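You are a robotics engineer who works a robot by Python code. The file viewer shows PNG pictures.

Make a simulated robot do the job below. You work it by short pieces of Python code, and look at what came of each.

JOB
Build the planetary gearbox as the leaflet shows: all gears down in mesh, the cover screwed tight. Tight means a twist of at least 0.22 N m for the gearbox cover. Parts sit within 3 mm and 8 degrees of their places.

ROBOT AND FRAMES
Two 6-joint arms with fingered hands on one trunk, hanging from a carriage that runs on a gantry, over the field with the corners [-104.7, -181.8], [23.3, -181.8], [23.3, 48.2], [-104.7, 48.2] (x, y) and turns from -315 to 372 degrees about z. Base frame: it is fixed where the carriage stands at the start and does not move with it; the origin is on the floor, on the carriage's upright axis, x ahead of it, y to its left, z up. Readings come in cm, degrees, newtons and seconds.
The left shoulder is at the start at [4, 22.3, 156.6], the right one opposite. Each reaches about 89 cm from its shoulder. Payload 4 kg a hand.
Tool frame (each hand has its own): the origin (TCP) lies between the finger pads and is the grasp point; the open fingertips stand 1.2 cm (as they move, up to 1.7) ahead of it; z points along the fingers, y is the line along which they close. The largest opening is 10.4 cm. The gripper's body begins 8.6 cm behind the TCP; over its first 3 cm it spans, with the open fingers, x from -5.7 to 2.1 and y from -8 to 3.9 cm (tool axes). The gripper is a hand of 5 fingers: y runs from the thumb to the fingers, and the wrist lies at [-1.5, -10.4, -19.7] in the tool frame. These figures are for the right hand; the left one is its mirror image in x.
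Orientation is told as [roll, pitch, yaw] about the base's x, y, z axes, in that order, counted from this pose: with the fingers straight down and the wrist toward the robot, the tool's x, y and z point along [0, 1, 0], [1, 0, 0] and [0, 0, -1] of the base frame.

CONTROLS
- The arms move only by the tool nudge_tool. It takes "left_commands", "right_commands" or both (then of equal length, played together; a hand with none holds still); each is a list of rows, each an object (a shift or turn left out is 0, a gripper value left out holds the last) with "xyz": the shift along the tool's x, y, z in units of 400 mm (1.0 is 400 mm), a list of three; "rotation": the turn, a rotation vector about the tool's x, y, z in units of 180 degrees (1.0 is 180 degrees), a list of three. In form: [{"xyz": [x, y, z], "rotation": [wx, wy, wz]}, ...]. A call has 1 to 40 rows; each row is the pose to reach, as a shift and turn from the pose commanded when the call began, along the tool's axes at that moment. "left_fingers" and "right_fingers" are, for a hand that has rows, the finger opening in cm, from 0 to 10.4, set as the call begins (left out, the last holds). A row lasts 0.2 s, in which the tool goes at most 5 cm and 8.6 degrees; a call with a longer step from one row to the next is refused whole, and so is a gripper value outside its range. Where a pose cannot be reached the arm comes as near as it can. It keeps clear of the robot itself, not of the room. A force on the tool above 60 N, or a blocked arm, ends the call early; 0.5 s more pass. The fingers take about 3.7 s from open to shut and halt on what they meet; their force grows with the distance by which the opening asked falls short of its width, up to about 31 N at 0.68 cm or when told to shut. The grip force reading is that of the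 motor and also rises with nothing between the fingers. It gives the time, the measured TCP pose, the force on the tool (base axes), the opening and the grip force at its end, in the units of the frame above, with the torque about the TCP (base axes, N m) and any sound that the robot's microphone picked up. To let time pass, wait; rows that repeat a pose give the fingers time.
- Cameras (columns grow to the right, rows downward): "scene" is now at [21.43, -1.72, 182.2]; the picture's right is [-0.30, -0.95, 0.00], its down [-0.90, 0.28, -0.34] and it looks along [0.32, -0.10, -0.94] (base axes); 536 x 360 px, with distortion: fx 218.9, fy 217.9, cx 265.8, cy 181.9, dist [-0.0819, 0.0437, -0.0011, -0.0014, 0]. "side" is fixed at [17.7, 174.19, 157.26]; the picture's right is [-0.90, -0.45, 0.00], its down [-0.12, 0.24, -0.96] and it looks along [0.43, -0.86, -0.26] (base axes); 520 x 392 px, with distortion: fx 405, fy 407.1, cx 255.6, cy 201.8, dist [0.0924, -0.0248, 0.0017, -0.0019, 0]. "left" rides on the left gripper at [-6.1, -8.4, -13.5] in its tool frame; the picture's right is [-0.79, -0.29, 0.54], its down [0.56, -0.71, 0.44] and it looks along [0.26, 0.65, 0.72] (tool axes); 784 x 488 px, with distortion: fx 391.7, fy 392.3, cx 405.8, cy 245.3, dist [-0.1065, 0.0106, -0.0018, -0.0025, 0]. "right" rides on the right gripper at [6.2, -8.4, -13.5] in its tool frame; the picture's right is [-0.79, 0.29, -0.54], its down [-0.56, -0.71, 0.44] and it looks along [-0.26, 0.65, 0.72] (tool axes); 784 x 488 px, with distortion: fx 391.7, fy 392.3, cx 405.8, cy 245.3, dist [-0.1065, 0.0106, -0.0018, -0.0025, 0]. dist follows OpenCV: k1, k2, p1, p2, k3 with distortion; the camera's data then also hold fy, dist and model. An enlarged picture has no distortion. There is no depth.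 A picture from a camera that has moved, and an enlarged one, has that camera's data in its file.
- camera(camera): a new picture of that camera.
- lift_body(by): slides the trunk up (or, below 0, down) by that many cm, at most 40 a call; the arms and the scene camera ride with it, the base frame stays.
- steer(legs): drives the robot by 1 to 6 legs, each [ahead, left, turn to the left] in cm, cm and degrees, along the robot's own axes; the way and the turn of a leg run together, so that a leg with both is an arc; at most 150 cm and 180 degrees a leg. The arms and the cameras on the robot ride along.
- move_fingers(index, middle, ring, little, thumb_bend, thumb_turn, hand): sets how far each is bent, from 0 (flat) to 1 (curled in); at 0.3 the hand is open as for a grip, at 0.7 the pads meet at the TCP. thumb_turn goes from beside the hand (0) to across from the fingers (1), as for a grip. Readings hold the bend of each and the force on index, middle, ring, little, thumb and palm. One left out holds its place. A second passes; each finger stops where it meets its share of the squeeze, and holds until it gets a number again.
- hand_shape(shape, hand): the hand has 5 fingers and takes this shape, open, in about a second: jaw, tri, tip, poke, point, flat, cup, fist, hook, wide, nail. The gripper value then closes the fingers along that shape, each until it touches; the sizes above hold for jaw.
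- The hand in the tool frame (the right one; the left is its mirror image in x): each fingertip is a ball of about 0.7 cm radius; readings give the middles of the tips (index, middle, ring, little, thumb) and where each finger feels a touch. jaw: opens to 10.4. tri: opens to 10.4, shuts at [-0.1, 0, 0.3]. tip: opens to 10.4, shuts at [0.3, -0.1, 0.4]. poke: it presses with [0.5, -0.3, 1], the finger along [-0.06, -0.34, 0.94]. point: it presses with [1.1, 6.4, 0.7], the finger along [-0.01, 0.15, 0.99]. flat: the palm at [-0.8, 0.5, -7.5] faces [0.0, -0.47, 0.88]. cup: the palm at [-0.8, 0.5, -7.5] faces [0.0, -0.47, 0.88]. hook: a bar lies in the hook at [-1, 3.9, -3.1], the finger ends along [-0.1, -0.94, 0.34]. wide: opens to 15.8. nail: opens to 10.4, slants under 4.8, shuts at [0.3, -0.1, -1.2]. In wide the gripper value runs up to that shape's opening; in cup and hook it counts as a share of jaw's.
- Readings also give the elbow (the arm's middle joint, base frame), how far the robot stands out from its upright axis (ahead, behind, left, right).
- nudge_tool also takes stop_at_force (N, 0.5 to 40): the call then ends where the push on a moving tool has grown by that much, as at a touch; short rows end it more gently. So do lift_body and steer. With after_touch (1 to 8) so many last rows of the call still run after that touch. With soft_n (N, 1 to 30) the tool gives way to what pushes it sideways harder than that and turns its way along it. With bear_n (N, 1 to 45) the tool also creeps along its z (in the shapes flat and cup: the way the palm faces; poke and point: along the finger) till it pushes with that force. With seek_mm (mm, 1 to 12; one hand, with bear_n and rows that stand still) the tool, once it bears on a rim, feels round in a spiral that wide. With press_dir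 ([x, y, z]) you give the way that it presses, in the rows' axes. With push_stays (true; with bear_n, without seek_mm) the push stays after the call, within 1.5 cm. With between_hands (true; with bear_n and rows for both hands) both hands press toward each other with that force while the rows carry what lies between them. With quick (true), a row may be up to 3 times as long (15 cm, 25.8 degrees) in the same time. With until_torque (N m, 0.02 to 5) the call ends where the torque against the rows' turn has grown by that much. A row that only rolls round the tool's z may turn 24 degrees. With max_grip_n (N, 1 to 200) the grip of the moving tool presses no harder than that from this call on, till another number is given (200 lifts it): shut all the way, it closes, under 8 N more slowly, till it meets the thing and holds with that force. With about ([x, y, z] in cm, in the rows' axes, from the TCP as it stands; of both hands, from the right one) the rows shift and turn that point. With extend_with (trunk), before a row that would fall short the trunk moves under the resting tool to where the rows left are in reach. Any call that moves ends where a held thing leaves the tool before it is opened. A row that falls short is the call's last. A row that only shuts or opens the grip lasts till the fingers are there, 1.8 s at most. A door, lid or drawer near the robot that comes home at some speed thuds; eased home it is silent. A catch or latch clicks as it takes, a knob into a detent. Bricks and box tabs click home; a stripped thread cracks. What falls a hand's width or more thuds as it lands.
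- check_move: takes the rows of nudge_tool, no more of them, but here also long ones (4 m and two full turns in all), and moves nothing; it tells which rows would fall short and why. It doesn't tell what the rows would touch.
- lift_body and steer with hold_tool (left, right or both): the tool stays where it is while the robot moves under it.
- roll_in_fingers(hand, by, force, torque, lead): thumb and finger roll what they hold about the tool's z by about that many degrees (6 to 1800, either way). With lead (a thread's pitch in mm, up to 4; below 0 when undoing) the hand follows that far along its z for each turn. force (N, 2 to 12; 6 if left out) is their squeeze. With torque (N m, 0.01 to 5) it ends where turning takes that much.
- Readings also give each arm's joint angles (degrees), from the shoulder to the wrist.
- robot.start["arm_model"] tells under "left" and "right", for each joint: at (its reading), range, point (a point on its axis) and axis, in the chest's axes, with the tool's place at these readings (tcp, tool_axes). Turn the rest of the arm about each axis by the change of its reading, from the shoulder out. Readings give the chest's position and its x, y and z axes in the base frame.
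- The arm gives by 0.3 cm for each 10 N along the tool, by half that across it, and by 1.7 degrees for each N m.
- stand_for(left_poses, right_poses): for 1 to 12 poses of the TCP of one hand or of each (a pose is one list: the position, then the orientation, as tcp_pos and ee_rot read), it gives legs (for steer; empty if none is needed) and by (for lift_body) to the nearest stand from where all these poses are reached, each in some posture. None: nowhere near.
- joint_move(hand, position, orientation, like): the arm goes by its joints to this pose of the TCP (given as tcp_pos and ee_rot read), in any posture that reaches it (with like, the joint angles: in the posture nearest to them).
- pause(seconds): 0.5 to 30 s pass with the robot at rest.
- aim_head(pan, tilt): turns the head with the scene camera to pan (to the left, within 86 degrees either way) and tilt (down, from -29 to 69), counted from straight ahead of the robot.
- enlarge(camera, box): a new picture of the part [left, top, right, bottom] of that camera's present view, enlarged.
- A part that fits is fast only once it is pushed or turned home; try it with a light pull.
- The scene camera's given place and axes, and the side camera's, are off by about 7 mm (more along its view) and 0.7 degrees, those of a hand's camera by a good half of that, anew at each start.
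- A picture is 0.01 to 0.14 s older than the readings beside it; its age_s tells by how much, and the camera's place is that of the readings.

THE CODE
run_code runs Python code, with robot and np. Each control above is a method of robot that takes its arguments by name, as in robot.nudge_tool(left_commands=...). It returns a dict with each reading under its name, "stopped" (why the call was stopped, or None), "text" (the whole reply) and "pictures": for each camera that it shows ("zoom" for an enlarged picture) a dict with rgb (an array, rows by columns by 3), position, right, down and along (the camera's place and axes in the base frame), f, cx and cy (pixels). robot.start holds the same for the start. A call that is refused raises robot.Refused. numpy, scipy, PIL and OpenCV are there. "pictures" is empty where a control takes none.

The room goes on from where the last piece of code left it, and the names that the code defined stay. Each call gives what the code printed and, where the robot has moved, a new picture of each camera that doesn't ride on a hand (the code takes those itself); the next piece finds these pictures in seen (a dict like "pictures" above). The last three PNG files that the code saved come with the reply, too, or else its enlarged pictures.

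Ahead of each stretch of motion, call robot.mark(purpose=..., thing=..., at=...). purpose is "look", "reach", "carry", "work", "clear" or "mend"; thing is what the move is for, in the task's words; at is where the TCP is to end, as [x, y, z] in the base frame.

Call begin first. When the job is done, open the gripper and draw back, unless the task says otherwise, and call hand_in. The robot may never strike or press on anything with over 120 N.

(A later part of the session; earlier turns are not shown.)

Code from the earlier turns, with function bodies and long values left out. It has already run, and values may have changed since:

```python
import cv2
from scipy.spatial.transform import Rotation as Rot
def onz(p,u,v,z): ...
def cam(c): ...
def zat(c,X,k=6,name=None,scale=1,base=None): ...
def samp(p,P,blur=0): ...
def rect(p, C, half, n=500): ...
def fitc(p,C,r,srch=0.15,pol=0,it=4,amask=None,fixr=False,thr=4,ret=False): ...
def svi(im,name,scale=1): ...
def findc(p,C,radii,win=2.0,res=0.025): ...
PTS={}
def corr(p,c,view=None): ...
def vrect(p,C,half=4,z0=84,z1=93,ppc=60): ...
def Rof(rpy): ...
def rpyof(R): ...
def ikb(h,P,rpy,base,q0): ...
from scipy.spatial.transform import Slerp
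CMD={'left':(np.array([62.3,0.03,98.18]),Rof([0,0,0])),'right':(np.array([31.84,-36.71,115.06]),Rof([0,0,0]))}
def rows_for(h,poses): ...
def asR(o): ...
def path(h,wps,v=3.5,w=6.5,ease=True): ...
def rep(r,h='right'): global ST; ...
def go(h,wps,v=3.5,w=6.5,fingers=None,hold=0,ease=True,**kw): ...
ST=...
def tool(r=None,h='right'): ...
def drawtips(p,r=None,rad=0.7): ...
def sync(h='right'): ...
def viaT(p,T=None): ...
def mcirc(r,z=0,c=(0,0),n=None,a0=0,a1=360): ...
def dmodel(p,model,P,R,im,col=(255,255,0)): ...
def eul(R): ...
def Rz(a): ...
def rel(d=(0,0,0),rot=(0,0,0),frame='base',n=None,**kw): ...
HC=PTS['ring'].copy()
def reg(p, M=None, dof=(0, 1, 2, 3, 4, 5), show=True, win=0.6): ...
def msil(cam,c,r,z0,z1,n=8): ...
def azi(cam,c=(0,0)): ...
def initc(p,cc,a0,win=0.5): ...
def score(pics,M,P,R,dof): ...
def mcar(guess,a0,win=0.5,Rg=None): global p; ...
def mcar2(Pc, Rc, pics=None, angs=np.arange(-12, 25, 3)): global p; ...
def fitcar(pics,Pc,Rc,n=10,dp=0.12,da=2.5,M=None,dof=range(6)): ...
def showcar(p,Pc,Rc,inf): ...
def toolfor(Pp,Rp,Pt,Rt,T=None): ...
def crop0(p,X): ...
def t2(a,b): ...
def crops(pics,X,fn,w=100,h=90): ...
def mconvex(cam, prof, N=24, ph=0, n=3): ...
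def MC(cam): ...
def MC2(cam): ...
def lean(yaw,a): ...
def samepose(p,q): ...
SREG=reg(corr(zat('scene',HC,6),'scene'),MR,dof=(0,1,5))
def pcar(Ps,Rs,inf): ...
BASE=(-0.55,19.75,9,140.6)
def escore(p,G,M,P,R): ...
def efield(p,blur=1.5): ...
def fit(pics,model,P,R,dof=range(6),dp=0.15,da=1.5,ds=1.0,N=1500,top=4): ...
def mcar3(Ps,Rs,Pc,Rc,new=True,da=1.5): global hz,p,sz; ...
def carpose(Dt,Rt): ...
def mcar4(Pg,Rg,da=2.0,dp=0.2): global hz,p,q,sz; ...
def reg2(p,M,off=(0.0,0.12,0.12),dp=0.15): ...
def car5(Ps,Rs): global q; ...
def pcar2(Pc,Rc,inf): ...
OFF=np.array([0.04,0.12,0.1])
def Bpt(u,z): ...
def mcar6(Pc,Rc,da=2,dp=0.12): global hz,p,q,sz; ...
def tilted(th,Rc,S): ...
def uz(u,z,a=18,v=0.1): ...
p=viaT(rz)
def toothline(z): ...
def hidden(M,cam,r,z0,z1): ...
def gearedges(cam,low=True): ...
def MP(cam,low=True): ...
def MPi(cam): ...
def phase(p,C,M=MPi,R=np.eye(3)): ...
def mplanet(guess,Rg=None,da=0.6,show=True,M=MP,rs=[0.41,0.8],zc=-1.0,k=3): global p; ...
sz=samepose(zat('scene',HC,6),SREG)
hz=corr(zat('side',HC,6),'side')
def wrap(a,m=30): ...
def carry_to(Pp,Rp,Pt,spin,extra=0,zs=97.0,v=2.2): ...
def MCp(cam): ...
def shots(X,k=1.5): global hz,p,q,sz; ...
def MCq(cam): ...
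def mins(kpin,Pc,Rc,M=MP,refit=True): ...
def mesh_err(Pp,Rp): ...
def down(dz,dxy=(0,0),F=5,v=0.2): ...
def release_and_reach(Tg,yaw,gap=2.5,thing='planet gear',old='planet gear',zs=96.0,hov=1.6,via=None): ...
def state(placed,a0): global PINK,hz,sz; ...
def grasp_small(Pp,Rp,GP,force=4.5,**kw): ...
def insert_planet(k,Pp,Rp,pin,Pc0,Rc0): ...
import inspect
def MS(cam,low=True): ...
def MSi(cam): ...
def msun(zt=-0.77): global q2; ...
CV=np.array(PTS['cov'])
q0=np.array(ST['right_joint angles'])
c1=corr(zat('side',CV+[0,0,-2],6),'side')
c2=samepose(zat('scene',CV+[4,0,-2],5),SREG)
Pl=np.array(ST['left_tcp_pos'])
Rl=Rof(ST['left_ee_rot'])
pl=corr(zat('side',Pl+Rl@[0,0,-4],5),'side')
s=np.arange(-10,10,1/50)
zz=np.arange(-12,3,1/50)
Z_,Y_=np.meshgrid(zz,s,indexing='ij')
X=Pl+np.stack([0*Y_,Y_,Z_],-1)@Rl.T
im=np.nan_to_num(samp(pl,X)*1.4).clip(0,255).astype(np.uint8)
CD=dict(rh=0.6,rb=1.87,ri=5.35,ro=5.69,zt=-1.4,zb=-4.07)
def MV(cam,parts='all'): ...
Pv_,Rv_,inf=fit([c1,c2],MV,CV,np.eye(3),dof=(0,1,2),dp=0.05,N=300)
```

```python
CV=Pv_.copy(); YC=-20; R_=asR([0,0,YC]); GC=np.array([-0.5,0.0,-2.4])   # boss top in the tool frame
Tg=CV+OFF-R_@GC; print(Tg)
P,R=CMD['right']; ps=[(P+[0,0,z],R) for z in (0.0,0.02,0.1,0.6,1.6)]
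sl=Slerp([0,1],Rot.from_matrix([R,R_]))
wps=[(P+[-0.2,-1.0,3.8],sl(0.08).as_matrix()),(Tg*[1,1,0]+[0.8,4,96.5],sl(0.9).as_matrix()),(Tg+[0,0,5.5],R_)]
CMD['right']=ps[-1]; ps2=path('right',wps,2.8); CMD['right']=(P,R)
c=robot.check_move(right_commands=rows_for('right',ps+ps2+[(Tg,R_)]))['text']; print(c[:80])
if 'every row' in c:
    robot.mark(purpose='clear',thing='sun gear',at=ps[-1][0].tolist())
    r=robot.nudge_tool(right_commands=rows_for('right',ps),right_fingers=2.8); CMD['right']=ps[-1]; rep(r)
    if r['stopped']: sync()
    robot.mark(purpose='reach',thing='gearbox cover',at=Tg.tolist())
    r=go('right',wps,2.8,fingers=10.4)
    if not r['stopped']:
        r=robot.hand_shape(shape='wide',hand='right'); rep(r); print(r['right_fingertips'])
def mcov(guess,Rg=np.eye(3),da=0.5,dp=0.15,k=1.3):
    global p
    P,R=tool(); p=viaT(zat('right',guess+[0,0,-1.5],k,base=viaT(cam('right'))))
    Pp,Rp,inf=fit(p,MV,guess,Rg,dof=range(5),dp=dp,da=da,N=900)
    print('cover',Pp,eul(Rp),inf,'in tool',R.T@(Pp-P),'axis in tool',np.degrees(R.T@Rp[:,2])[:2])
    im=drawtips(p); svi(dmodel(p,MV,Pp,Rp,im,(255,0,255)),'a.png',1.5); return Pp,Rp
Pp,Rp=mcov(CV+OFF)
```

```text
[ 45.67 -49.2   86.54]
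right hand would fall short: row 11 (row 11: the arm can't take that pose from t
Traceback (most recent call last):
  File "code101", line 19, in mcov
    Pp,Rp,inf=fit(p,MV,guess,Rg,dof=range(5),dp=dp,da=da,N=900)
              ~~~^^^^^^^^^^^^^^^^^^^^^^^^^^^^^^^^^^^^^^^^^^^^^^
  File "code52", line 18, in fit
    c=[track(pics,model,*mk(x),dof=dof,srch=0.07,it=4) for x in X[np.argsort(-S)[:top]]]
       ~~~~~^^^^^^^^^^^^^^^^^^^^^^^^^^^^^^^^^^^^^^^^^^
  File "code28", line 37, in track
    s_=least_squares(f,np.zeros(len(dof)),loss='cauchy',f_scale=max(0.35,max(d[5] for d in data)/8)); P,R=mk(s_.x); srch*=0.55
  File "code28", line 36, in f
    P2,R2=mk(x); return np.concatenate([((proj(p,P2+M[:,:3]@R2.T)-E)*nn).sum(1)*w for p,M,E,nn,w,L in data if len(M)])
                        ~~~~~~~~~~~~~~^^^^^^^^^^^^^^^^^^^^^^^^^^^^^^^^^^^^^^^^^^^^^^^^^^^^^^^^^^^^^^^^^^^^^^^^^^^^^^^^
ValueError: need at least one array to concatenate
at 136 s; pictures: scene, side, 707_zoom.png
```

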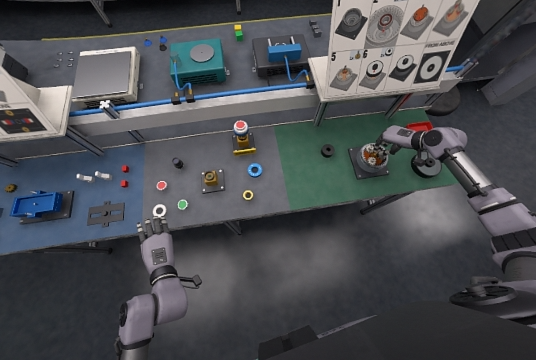

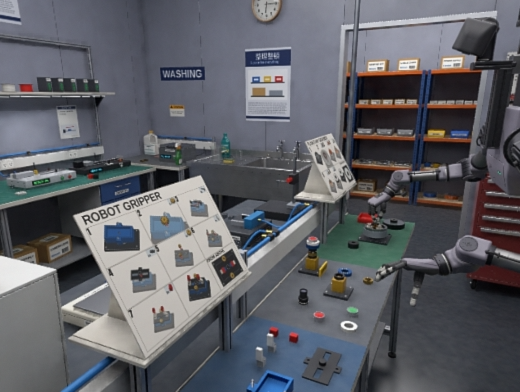

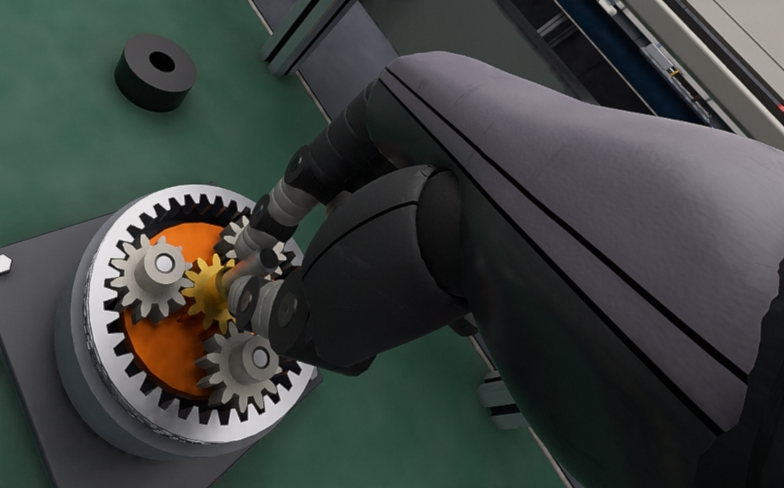

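```python
print(c[:400])
def joints(ps,q0=None,show=True):
    qq=np.array(ST['right_joint angles']) if q0 is None else q0; out=[]
    for P_,R__ in ps:
        q1,e=ikb('right',P_,rpyof(R__),BASE,qq)
        if show: print(P_.round(1),rpyof(R__).round(0),q1.round(0),'step',np.abs(q1-qq).max().round(0),round(e,2))
        qq=q1; out.append(q1)
    return np.array(out)
joints(ps+ps2+[(Tg,R_)])
for YC_ in(-20,-10):
  for w in (6.5,4.5,3.5):
    R2=asR([0,0,YC_]); sl=Slerp([0,1],Rot.from_matrix([R,R2]))
    w2=[(P+[-0.2,-1.0,3.8],sl(0.08).as_matrix()),(Tg*[1,1,0]+[0.8,4,96.5],sl(0.8).as_matrix()),(Tg+[0,0,5.5],R2)]
    CMD['right']=ps[-1]; ps2=path('right',w2,2.8,w); CMD['right']=(P,R)
    J=joints(ps2,show=False)
    print(YC_,w,len(ps2),np.abs(np.diff(J,axis=0)).max().round(0),robot.check_move(right_commands=rows_for('right',ps+ps2+[(Tg,R2)]))['text'].split('right fingertips')[0][:200])
```

```text
right hand would fall short: row 11 (row 11: the arm can't take that pose from this posture; short by 2.3 cm and 5.0 degrees; another posture of the arm reaches the last pose; with extend_with the robot looks for a place from which the rows are in reach)
right fingertips at the last pose, as now bent (base frame): [[46.5, -48.8, 85.9], [45.1, -50.0, 92.1], [44.3, -51.5, 92.9], [43.5, -52.9, 93.3],
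[ 51.2 -25.8  94.8] [ 2. -4. 37.] [ -7.  58.   0.  88.  86. -48. -41.] step 1.0 0.0
[ 51.2 -25.8  94.8] [ 2. -4. 37.] [ -7.  58.   0.  88.  86. -48. -41.] step 0.0 0.0
[ 51.2 -25.8  94.9] [ 2. -4. 37.] [ -7.  59.   0.  89.  86. -48. -41.] step 0.0 0.0
[ 51.2 -25.8  95.4] [ 2. -4. 37.] [ -8.  60.   0.  89.  86. -48. -40.] step 1.0 0.0
[ 51.2 -25.8  96.4] [ 2. -4. 37.] [ -9.  62.   0.  91.  88. -47. -39.] step 2.0 0.0
[ 51.2 -26.3  97.8] [ 2. -4. 35.] [-12.  66.   0.  93.  88. -43. -34.] step 5.0 0.0
[ 50.9 -27.5  98.5] [ 2. -4. 30.] [-17.  70.   0.  95.  88. -37. -26.] step 8.0 0.0
[ 50.3 -29.8  98.5] [ 2. -3. 23.] [-23.  75.   0.  96.  85. -29. -16.] step 10.0 0.0
[ 49.6 -32.6  98.3] [ 1. -3. 15.] [-32.  81.   0.  95.  83. -19.  -4.] step 12.0 0.0
[ 48.8 -35.7  98. ] [ 1. -2.  8.] [-44.  88.   0.  93.  75.  -8.  15.] step 19.0 0.17
[ 48.  -38.9  97.7] [ 1. -1.  1.] [-53.  89.   0.  83.  23.   3.  73.] step 58.0 0.0
[ 47.2 -42.   97.2] [ 1. -1. -6.] [-52.  87.   0.  82.  33.  -1.  67.] step 10.0 0.0
[ 46.6 -44.7  96.6] [  0.  -0. -13.] [-42.  81.   0.  83.  54. -12.  44.] step 23.0 0.0
[ 46.1 -46.9  95.3] [  0.  -0. -17.] [-31.  73.   0.  79.  60. -21.  29.] step 14.0 0.0
[ 45.8 -48.4  93.2] [  0.  -0. -19.] [-22.  66.   0.  72.  61. -26.  19.] step 10.0 0.0
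[ 45.7 -49.2  92. ] [  0.   0. -20.] [-18.  64.   0.  69.  61. -28.  15.] step 4.0 0.0
[ 45.7 -49.2  86.5] [  0.   0. -20.] [ -4.  54.   0.  55.  62. -30.  -2.] step 17.0 0.0
-20 6.5 11 21.0 right hand would fall short: row 14, 15, 16, 17 (row 14: joint 1 at its end (1 is at the shoulder); short by 1.0 cm and 2.0 degrees; another posture of the arm reaches the last pose; with extend_with 
-20 4.5 13 23.0 right hand would fall short: row 16, 17, 18, 19 (row 16: joint 1 at its end (1 is at the shoulder); short by 1.2 cm and 2.0 degrees; another posture of the arm reaches the last pose; with extend_with 
-20 3.5 17 26.0 right hand would fall short: row 20, 21, 22, 23 (row 20: joint 1 at its end (1 is at the shoulder); short by 2.1 cm and 3.0 degrees; another posture of the arm reaches the last pose; with extend_with 
-10 6.5 11 11.0 every row is in reach

-10 4.5 11 11.0 every row is in reach

-10 3.5 14 9.0 every row is in reach
at 136 s; pictures: scene, side
```

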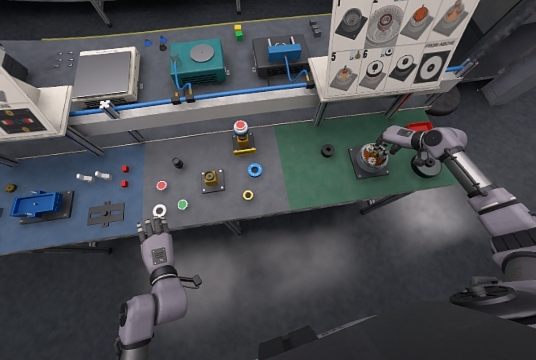

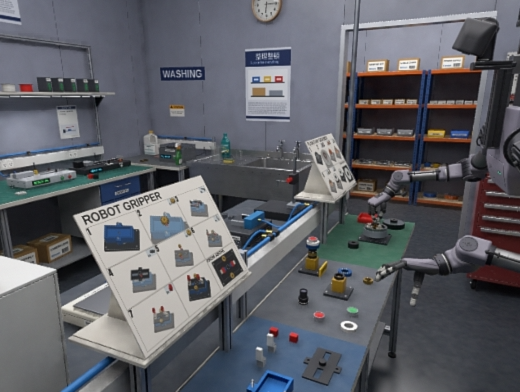

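```python
YC=-10; R_=asR([0,0,YC]); Tg=CV+OFF-R_@GC; sl=Slerp([0,1],Rot.from_matrix([R,R_]))
wps=[(P+[-0.2,-1.0,3.4],sl(0.04).as_matrix()),(Tg*[1,1,0]+[0.8,4,95.0],sl(0.7).as_matrix()),(Tg+[0,0,5.2],R_)]
CMD['right']=ps[-1]; ps2=path('right',wps,2.8); CMD['right']=(P,R)
J=joints(ps2+[(Tg,R_)])
c=robot.check_move(right_commands=rows_for('right',ps+ps2+[(Tg,R_)]))['text']; print(c[:80])
if 'every row' in c and J[:,5].max()<-20:
    robot.mark(purpose='clear',thing='sun gear',at=ps[-1][0].tolist())
    r=robot.nudge_tool(right_commands=rows_for('right',ps),right_fingers=2.8); CMD['right']=ps[-1]; rep(r)
    if r['stopped']: sync()
    robot.mark(purpose='reach',thing='gearbox cover',at=Tg.tolist())
    r=go('right',wps,2.8,fingers=9.5)
    if not r['stopped']:
        r=robot.hand_shape(shape='wide',hand='right'); rep(r); print(r['right_fingertips'])
        Pp,Rp=mcov(CV+OFF)
```

```text
[ 51.1 -26.3  97.6] [ 2. -4. 36.] [-11.  65.   0.  92.  90. -45. -37.] step 7.0 0.0
[ 50.8 -27.8  98.1] [ 2. -4. 33.] [-14.  69.   0.  93.  91. -40. -34.] step 4.0 0.0
[ 50.2 -30.2  97.9] [ 2. -3. 28.] [-19.  72.   0.  92.  94. -35. -31.] step 5.0 0.0
[ 49.5 -33.1  97.6] [ 1. -3. 23.] [-23.  76.   0.  89.  98. -30. -30.] step 5.0 0.0
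[ 48.6 -36.2  97.1] [ 1. -3. 19.] [-26.  78.   0.  86. 104. -27. -31.] step 5.0 0.0
[ 47.8 -39.4  96.5] [ 1. -2. 14.] [-27.  78.   0.  81. 107. -26. -32.] step 4.0 0.0
[ 47.  -42.4  95.8] [ 1. -2.  9.] [-26.  77.   0.  77. 106. -26. -32.] step 4.0 0.0
[ 46.4 -44.9  95.1] [ 1. -1.  5.] [-23.  74.   0.  73. 102. -28. -29.] step 4.0 0.0
[ 46.  -47.   93.9] [ 1. -1. -2.] [-20.  70.   0.  70.  93. -28. -20.] step 10.0 0.0
[ 45.7 -48.5  92.5] [ 0. -0. -7.] [-16.  66.   0.  66.  84. -29. -14.] step 9.0 0.0
[ 45.6 -49.2  91.7] [  0.   0. -10.] [-14.  64.   0.  64.  80. -30. -12.] step 4.0 0.0
[ 45.6 -49.2  86.5] [  0.   0. -10.] [ -0.  55.   0.  50.  80. -33. -28.] step 16.0 0.0
every row is in reach
right fingertips at the last pose, as now bent (base frame
t 138.2 stop: None | pos [51.26, -25.77, 96.36] rot [1.7, -4.5, 37.1] cmd [ 51.24 -25.82  96.35] F [0.9, -0.9, -1.1] T [0.03, 0.0, 0.01] gap 2.86 grip 0.1 ff [0.0, 0.0, 0.0, 0.0, 0.0, 0.0]
   ["right joints allow a turn about the tool's z of: [160.0, -80.0]"]
t 140.9 stop: None | pos [45.61, -49.07, 91.68] rot [0.4, 0.1, -10.1] cmd [ 45.59 -49.17  91.74] F [0.1, 0.6, -0.1] T [-0.01, -0.01, -0.06] gap 9.72 grip 0.1 ff [0.0, 0.0, 0.1, 0.0, 0.1, 0.0]
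   ["right joints allow a turn about the tool's z of: [0.0, 0.0]"]
t 141.8 stop: None | pos [45.64, -49.08, 91.71] rot [0.3, 0.0, -10.1] cmd [ 45.59 -49.17  91.74] F [-0.1, -0.1, -0.3] T [0.02, -0.01, -0.03] gap 15.29 grip 0.0 ff [0.1, 0.0, 0.0, 0.1, 0.1, 0.1]
[[1.4, 8.34, -1.58], [-0.97, 7.92, -1.16], [-3.19, 7.88, -1.4], [-5.79, 6.97, -2.92], [0.07, -8.47, -1.33]]
cover [ 45.43 -49.68  89.09] [-0.17  0.11 -0.  ] {'n': 284, 'of': 344, 'med': 0.26, 'sd': [0.004, 0.004, 0.011, 0.127, 0.093]} in tool [-0.64 -0.1   2.61] axis in tool [0.48 0.07]
at 142 s; pictures: scene, side, a.png
```

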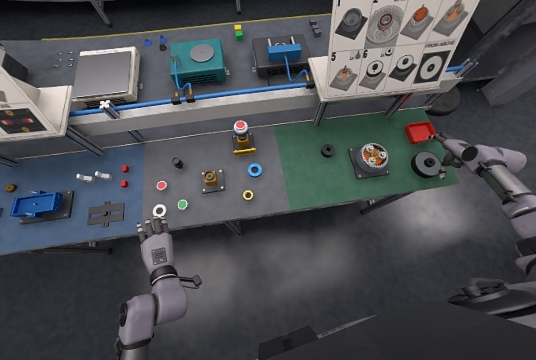

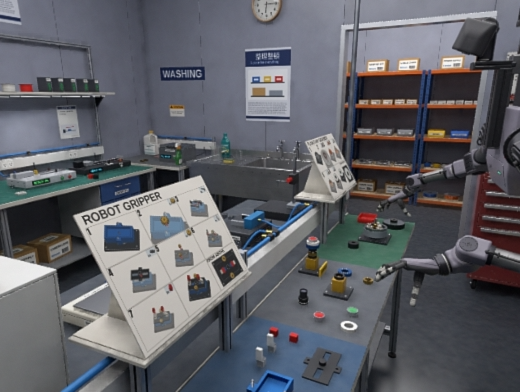

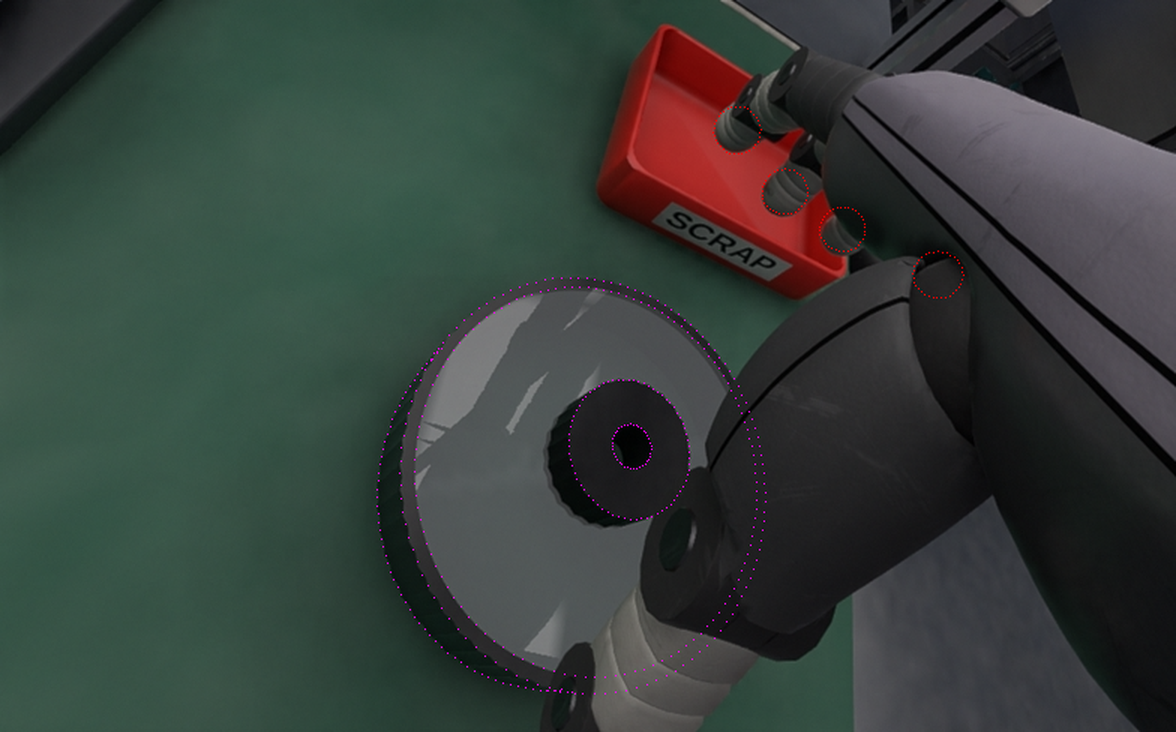

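```python
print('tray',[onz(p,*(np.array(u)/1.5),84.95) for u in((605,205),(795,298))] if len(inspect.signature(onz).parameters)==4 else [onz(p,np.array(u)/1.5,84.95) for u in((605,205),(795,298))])
PL=state([0,1,2],-100.0)
C=findc(sz,HC+[0,0,3.95],[0.41],0.5); PS,RS,inf=fit([sz,hz],MSi,C,Rz(phase(sz,C,MSi)),dp=0.04,da=0.4,N=400); print('sun',PS-HC,eul(RS),inf)
P,R=tool(); d=R.T@(Pp-P)-GC; print(d)
if abs(PS[2]-HC[2]-3.95)<0.15:
    Pc_,Rc_=CMD['right']
    r=go('right',[(Pc_+(Pp-Rc_@GC-P),None)],v=1.0,fingers=13.2); print(r['right_fingertips'])
    Pp,Rp=mcov(Pp,k=1.0)
```

```text
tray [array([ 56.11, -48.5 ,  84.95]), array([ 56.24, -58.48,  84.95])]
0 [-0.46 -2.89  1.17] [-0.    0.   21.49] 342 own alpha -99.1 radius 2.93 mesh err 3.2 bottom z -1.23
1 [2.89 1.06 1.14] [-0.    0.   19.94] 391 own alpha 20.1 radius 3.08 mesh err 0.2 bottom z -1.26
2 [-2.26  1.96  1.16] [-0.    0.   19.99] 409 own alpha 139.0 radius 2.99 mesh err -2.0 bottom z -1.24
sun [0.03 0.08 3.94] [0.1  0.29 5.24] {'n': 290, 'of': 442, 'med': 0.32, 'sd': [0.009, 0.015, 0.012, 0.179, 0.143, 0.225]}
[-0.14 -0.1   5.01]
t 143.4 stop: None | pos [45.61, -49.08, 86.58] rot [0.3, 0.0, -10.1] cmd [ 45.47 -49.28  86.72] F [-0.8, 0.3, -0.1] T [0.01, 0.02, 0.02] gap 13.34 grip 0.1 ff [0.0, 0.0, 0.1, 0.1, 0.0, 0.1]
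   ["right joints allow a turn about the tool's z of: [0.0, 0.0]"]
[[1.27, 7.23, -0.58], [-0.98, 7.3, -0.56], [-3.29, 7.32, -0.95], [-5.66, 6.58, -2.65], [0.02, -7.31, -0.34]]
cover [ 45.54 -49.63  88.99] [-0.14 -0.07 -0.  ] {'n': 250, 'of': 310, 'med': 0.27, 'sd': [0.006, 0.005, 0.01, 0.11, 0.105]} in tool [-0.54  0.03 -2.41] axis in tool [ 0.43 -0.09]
at 143 s; pictures: scene, side, b.png, a.png
```

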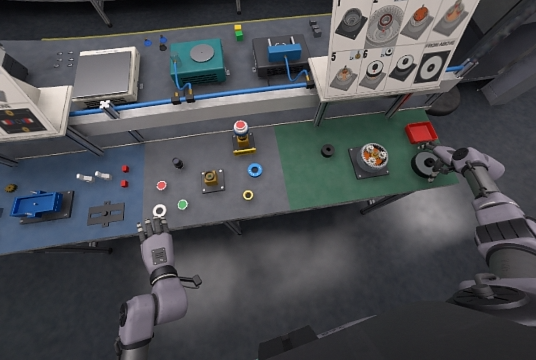

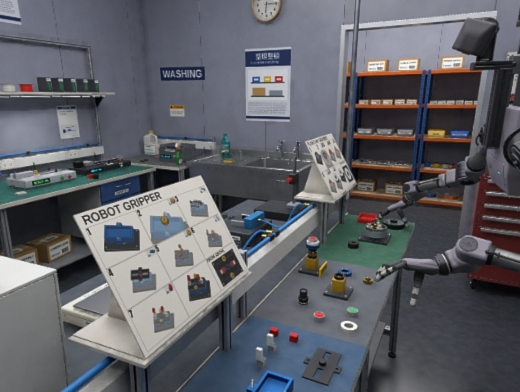

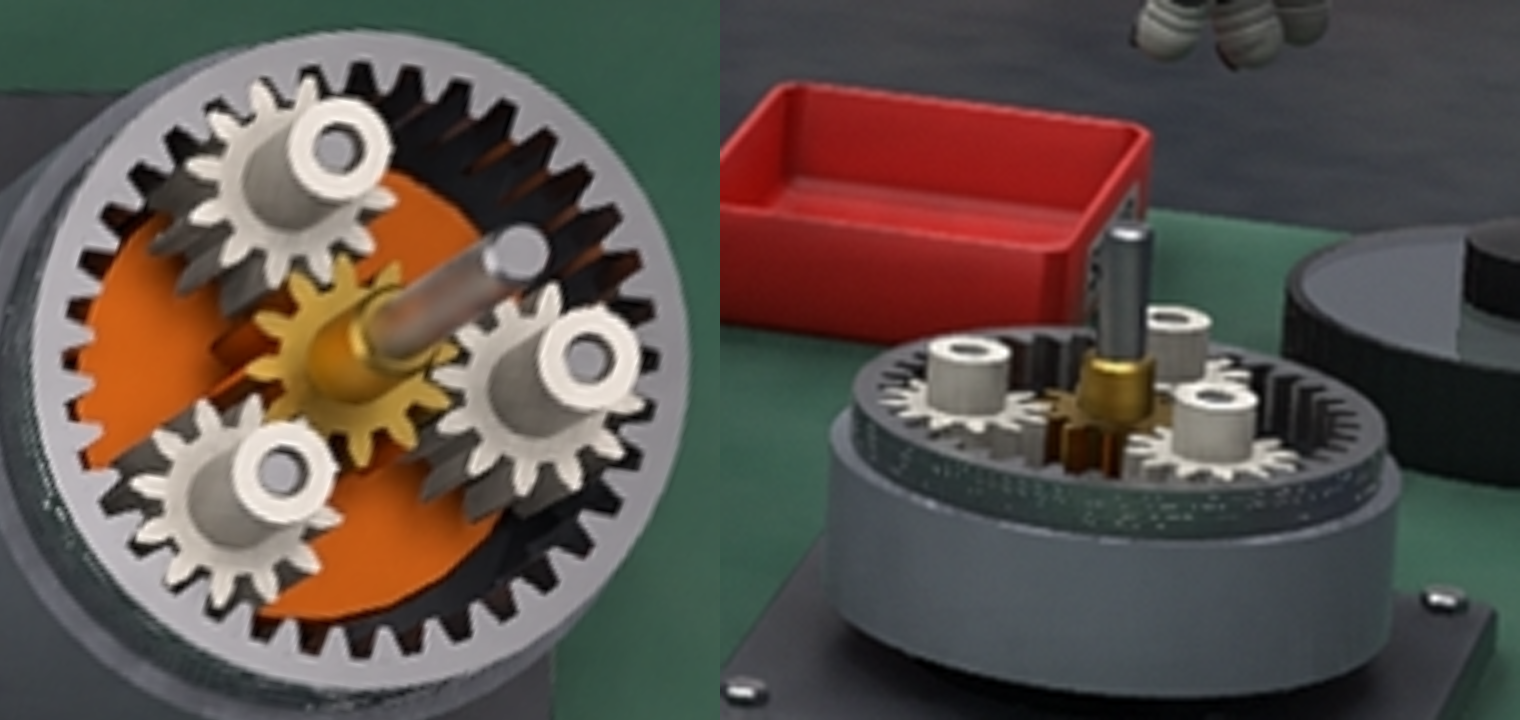

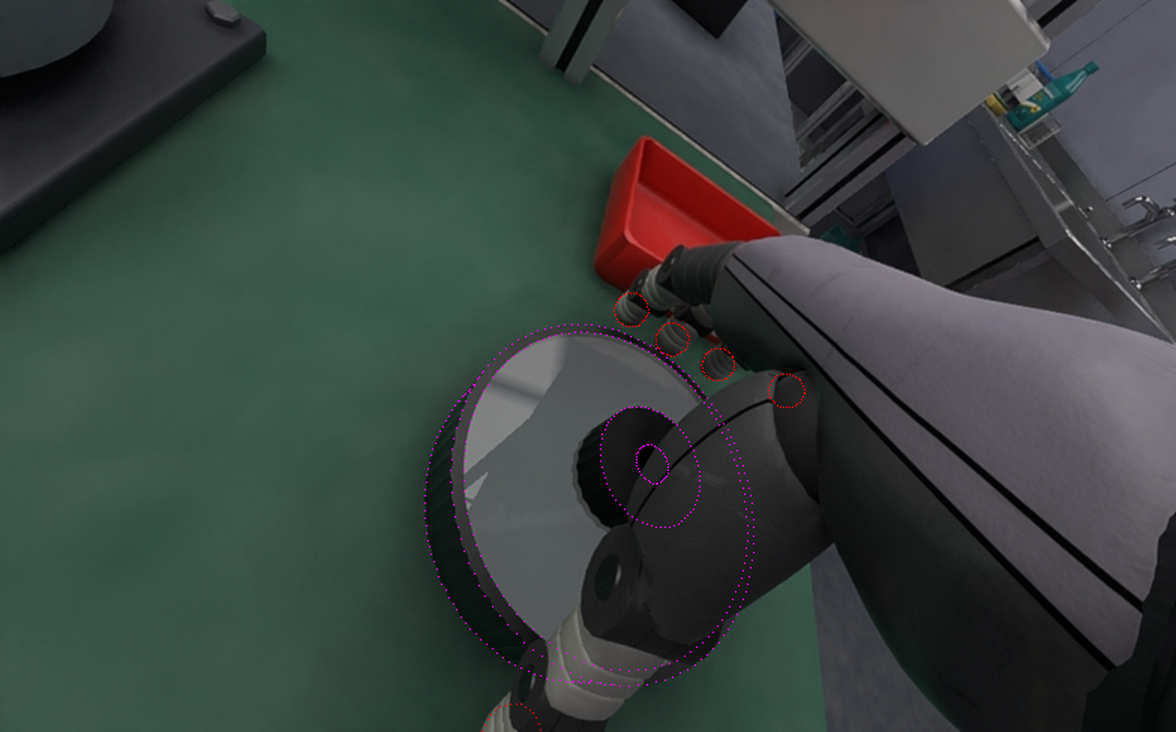

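```python
r=rel(fingers=9.8,max_grip_n=9); print(r['right_fingertips'],r.get('right_touch'),r.get('right_mean force'))
Pp,Rp=mcov(Pp,k=1.0,da=1.0)
h2=corr(zat('side',Pp+[0,0,0],6),'side'); svi(vrect(h2,Pp,9,83,94,70),'b.png')
```

```text
t 144.9 stop: None | pos [45.41, -49.26, 86.72] rot [0.2, -0.1, -10.1] cmd [ 45.47 -49.28  86.72] F [-1.4, -1.2, 3.5] T [0.03, -0.16, -0.03] gap 10.97 grip 9.4 ff [8.1, 4.1, 1.6, 0.1, 14.7, 0.0]
   ["right joints allow a turn about the tool's z of: [0.0, 0.0]"]
[[1.09, 6.19, 0.07], [-0.94, 6.15, 0.31], [-3.16, 5.68, -0.04], [-5.41, 5.19, -1.75], [0.06, -6.21, 0.01]] [[0.97, 5.47, -1.03], [-1.09, 5.6, 0.27], [-2.94, 5.2, 0.0], None, [0.06, -5.62, -0.98]] [-0.22, 0.57, 1.42]
cover [ 45.38 -49.8   89.01] [-0.3  -0.08 -0.  ] {'n': 250, 'of': 314, 'med': 0.29, 'sd': [0.006, 0.005, 0.011, 0.117, 0.108]} in tool [-0.53  0.07 -2.29] axis in tool [ 0.48 -0.03]
at 145 s; pictures: scene, side, a.png, b.png
```

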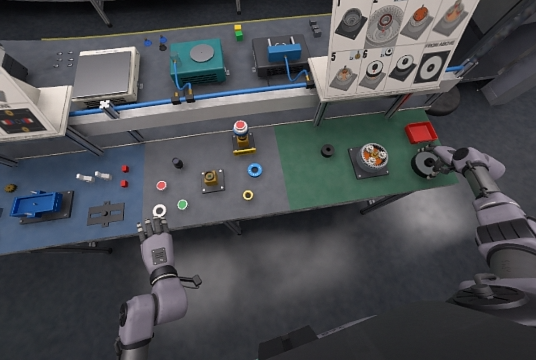

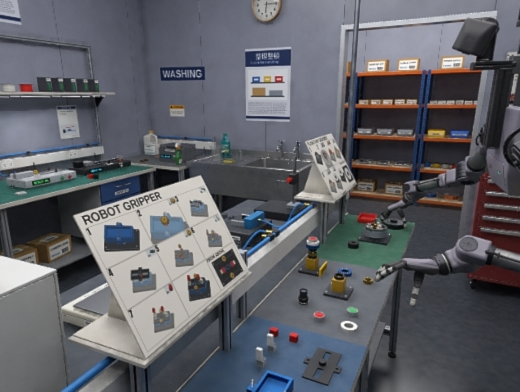

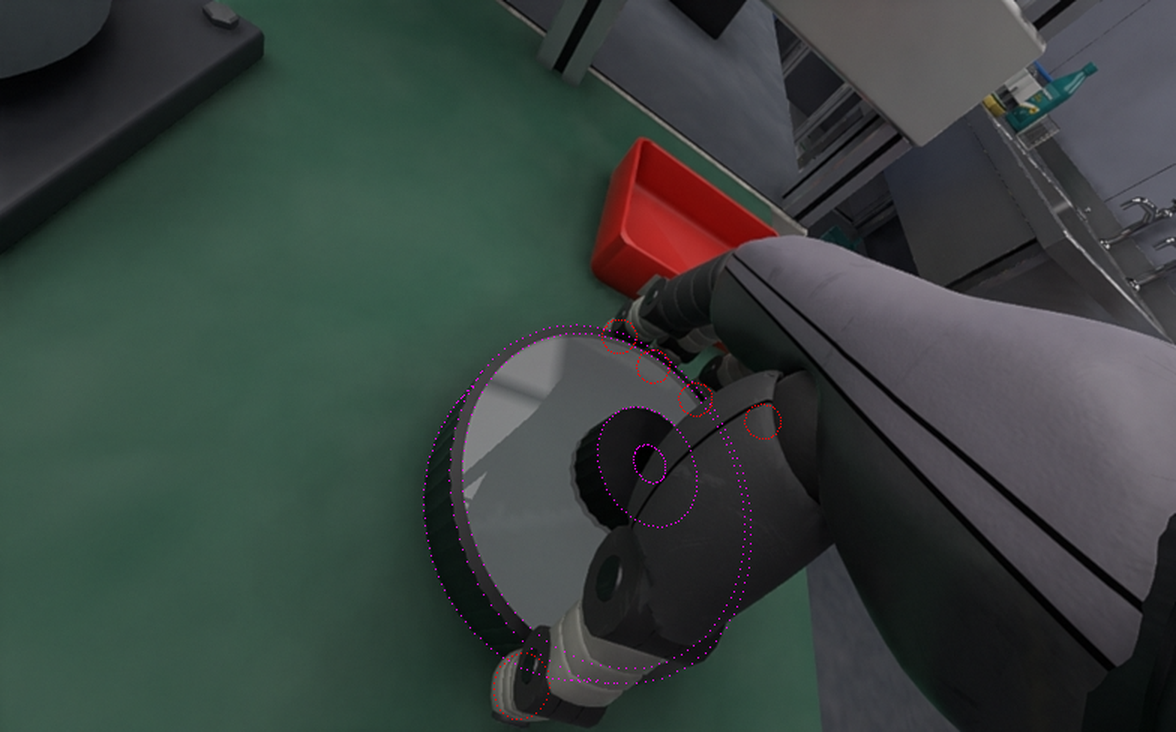

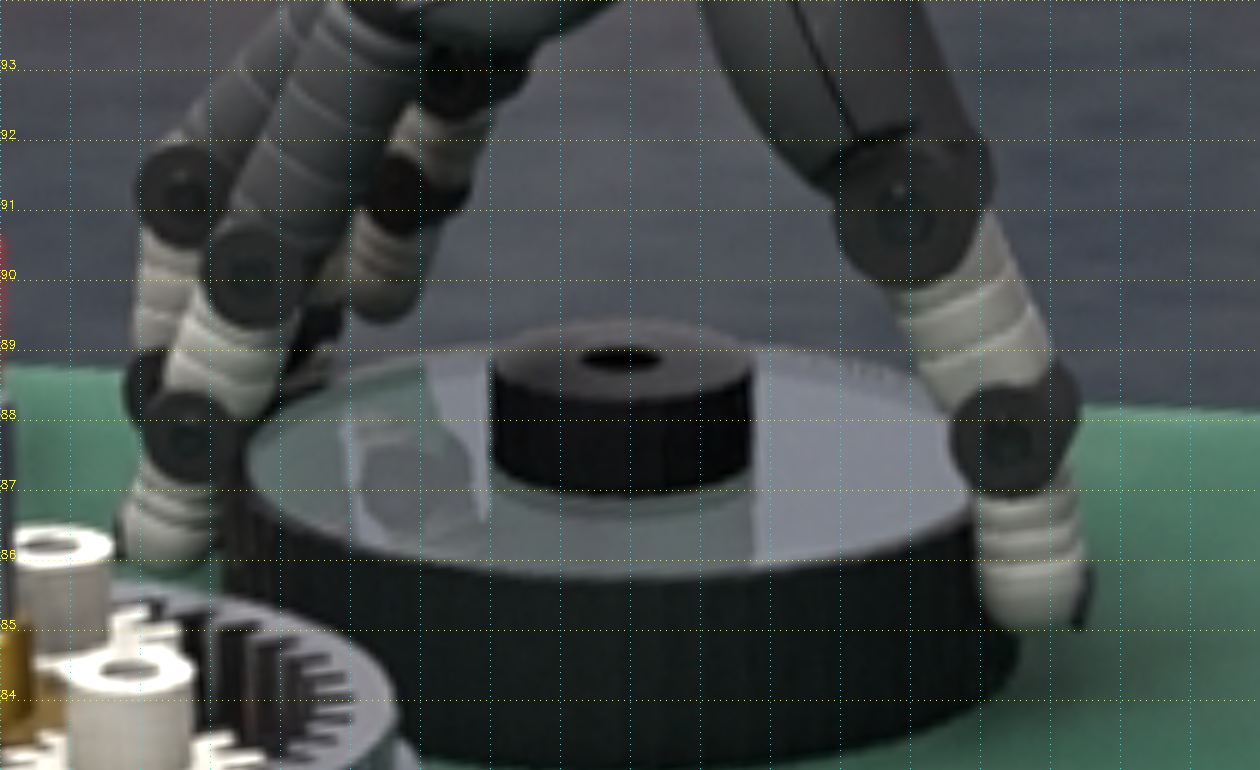

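```python
robot.mark(purpose='carry',thing='gearbox cover',at=(HC+[0,0,1.6]).tolist())
r=rel([0,0,1.0],v=0.5); print(r['right_fingertips'],r.get('right_touch'))
Pp,Rp=mcov(Pp+[0,0,1],k=1.0,da=1.5)
def cover_target(Pp,Rp,Pt,yaw):
    P,R=tool(); n=Rp[:,2]; ax=np.cross(n,[0,0,1]); Q=Rot.from_rotvec(ax).as_matrix(); Q=Rz(yaw-rpyof(Q@R)[2])@Q
    return Pt+Q@(P-Pp),Q@R
T,RT=cover_target(Pp,Rp,HC+OFF+[0.02,0.04,6.35],105); print(T,rpyof(RT))
P0,R0_=CMD['right']; sl=Slerp([0,1],Rot.from_matrix([R0_,RT]))
wps=[(np.array([46.0,-46.5,92.5]),sl(0.2).as_matrix()),(np.array([48.2,-36.0,98.3]),sl(0.58).as_matrix()),(T*[1,1,0]+[-0.15,-0.8,98.3],sl(0.95).as_matrix()),(T,RT)]
ps2=path('right',wps,2.5,6.5); J=joints(ps2)
print(robot.check_move(right_commands=rows_for('right',ps2+[(T-[0,0,3.5],RT)]))['text'][:300])
```

```text
t 146.0 stop: None | pos [45.38, -49.15, 87.49] rot [0.2, 0.0, -10.1] cmd [ 45.47 -49.28  87.72] F [0.0, 0.5, 0.1] T [-0.02, 0.01, 0.0] gap 10.98 grip 9.1 ff [9.0, 3.9, 1.2, 0.0, 14.1, 0.0]
   ["right joints allow a turn about the tool's z of: [0.0, 0.0]"]
[[1.09, 6.19, 0.07], [-0.94, 6.15, 0.31], [-3.14, 5.61, -0.03], [-5.42, 5.11, -1.59], [-0.02, -6.31, -0.1]] [[1.01, 5.41, -0.9], [-1.02, 5.6, 0.35], [-2.9, 5.02, 0.03], None, [0.0, -5.66, -0.92]]
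cover [ 45.34 -49.65  89.74] [-2.2   1.25 -0.  ] {'n': 264, 'of': 314, 'med': 0.26, 'sd': [0.005, 0.005, 0.009, 0.113, 0.099]} in tool [-0.49  0.05 -2.25] axis in tool [2.58 0.85]
[ 50.3  -25.83  95.65] [  2.58  -0.85 105.  ]
[ 45.5 -49.   88.4] [ 0.  0. -7.] [ -4.  58.   0.  54.  83. -34. -28.] step 3.0 0.0
[ 45.6 -48.5  89.7] [ 0.  0. -1.] [ -5.  61.   0.  55.  90. -37. -35.] step 8.0 0.0
[ 45.8 -47.6  91.2] [0. 0. 6.] [ -6.  63.   0.  56.  96. -40. -44.] step 9.0 0.0
[ 46.  -46.5  92.5] [ 1.  0. 13.] [ -5.  65.   0.  57. 101. -45. -51.] step 7.0 0.0
[ 46.2 -45.3  93.7] [ 1.  0. 20.] [ -4.  66.   0.  58. 103. -50. -57.] step 6.0 0.0
[ 46.6 -43.7  95. ] [ 1.  0. 27.] [ -4.  67.   0.  59. 105. -54. -62.] step 4.0 0.0
[ 47.  -41.9  96.2] [ 1.  0. 34.] [ -3.  67.   0.  62. 105. -58. -65.] step 4.0 0.0
[ 47.4 -40.   97.2] [ 1.  0. 41.] [ -1.  67.   0.  63. 105. -63. -68.] step 5.0 0.0
[ 47.8 -38.1  97.9] [ 2.  0. 48.] [  2.  66.   0.  65. 103. -69. -71.] step 5.0 0.0
[ 48.1 -36.3  98.3] [ 2.  0. 55.] [  6.  64.   0.  65. 100. -75. -75.] step 6.0 0.0
[ 48.5 -34.6  98.3] [ 2.  0. 62.] [ 10.  61.   0.  64.  96. -81. -79.] step 6.0 0.0
[ 48.9 -32.9  98.3] [ 2. -0. 70.] [ 14.  58.   0.  64.  92. -87. -83.] step 6.0 0.0
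[ 49.2 -31.1  98.3] [ 2. -0. 77.] [ 18.  55.   0.  63.  88. -93. -87.] step 6.0 0.0
[ 49.6 -29.5  98.3] [ 2. -0. 84.] [ 22.  51.   0.  62.  84. -98. -91.] step 6.0 0.0
[ 49.9 -28.   98.3] [ 2. -0. 91.] [  25.   48.    0.   61.   80. -104.  -96.] step 5.0 0.0
[ 50.1 -26.8  98.3] [ 3. -1. 98.] [  29.   45.    0.   59.   75. -109. -101.] step 5.0 0.0
[ 50.2 -26.1  97. ] [  3.  -1. 103.] [  31.   42.    0.   55.   70. -111. -108.] step 6.0 0.0
[ 50.3 -25.8  95.7] [  3.  -1. 105.] [  34.   40.    0.   51.   66. -111. -112.] step 5.0 0.0
every row is in reach
right fingertips at the last pose, as now bent (base frame): [[47.6, -20.0, 92.1], [49.7, -19.6, 91.8], [51.8, -19.6, 92.0], [54.2, -19.5, 93.5], [51.9, -31.9, 92.1]]
at 146 s; pictures: scene, side, a.png
```

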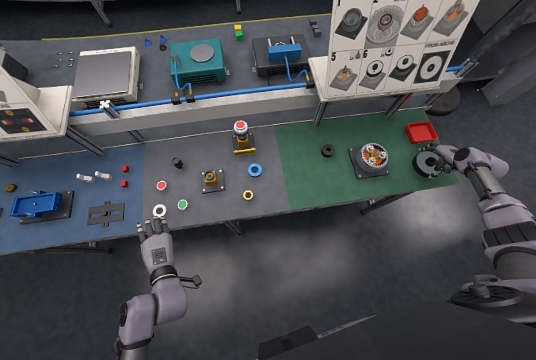

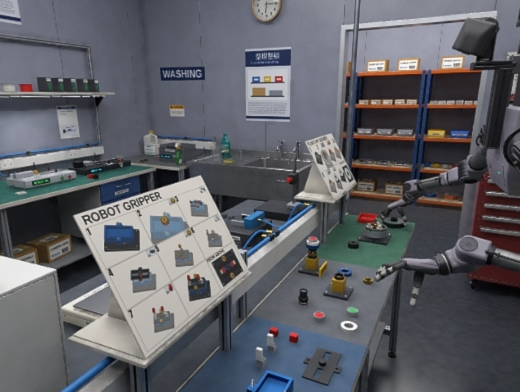

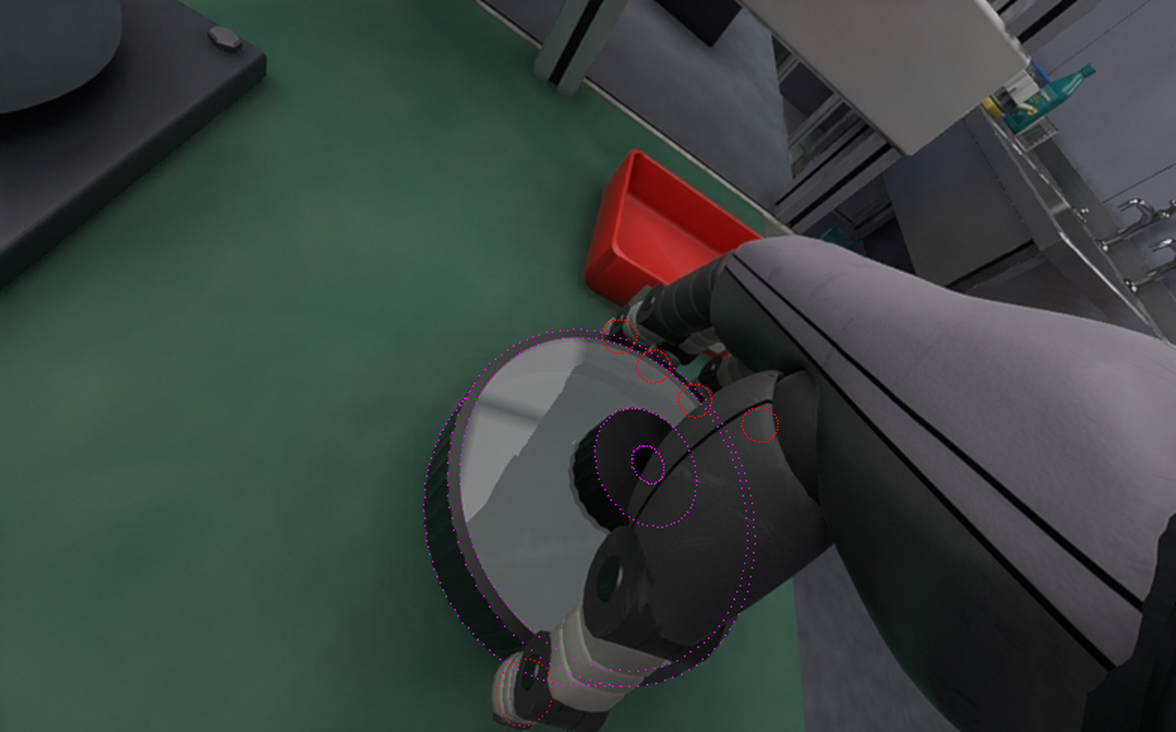

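```python
Pp2,Rp2=mcov(Pp,Rp,k=1.0,da=1.0)
if np.linalg.norm(Pp2-Pp)<0.15 and np.degrees(np.arccos(Rp2[2,2]))<4.5:
    Pp,Rp=Pp2,Rp2
    T,RT=cover_target(Pp,Rp,HC+OFF+[0.02,0.04,6.45],95); print(T,rpyof(RT))
    P0,R0_=CMD['right']; sl=Slerp([0,1],Rot.from_matrix([R0_,RT]))
    wps=[(np.array([46.0,-46.5,92.7]),sl(0.2).as_matrix()),(np.array([48.2,-36.0,98.6]),sl(0.6).as_matrix()),(T*[1,1,0]+[-0.15,-0.8,98.5],sl(0.95).as_matrix()),(T,RT)]
    P,R=tool(); CT=R.T@(Pp-P); CR=R.T@Rp
    r=go('right',wps,2.5,6.0); print(r['right_fingertips'],r.get('right_touch'))
    P,R=tool(); n=R@CR[:,2]; Pp,Rp=mcov(P+R@CT,Rot.from_rotvec(np.cross([0,0,1],n)).as_matrix(),k=1.0,da=1.0)
    sz=samepose(zat('scene',HC+[0,0,3],6),SREG); hz=corr(zat('side',HC+[0,0,3],6),'side')
    Pq,Rq,inf=fit([sz,hz],MV,Pp-OFF,Rp,dof=range(5),dp=0.1,da=0.5,N=700); print('fixed cams',Pq-HC,eul(Rq),inf)
    svi(crops([sz,hz],HC+[0,0,3],lambda q,im:dmodel(q,MV,Pq,Rq,im,(255,0,255)),125,125),'b.png',0.85)
```

```text
cover [ 45.34 -49.65  89.74] [-2.18  1.26 -0.  ] {'n': 259, 'of': 312, 'med': 0.25, 'sd': [0.005, 0.005, 0.009, 0.112, 0.1]} in tool [-0.49  0.04 -2.25] axis in tool [2.57 0.85]
[ 50.28 -25.73  95.75] [ 2.57 -0.85 95.  ]
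t 150.0 stop: None | pos [50.18, -25.77, 95.68] rot [2.5, -1.1, 94.9] cmd [ 50.28 -25.73  95.75] F [-0.1, 0.4, -0.1] T [0.03, 0.06, 0.02] gap 10.94 grip 9.1 ff [9.1, 3.2, 1.8, 0.0, 14.3, 0.0]
   ["right joints allow a turn about the tool's z of: [210.0, -20.0]"]
[[1.09, 6.19, 0.07], [-1.02, 6.08, 0.33], [-3.01, 5.58, 0.05], [-5.42, 5.11, -1.59], [-0.02, -6.31, -0.1]] [[0.98, 5.42, -0.86], [-1.04, 5.45, 0.38], [-2.87, 5.09, 0.1], None, [-0.03, -5.72, -0.93]]
cover [ 50.78 -25.72  97.89] [0.15 0.18 0.  ] {'n': 250, 'of': 310, 'med': 0.31, 'sd': [0.005, 0.006, 0.01, 0.098, 0.133]} in tool [-0.5   0.04 -2.23] axis in tool [2.33 0.94]
fixed cams [ 0.12 -0.02  6.36] [-0.11  0.35  0.  ] {'n': 409, 'of': 752, 'med': 0.56, 'sd': [0.005, 0.009, 0.008, 0.074, 0.099]}
at 150 s; pictures: scene, side, a.png, b.png
```

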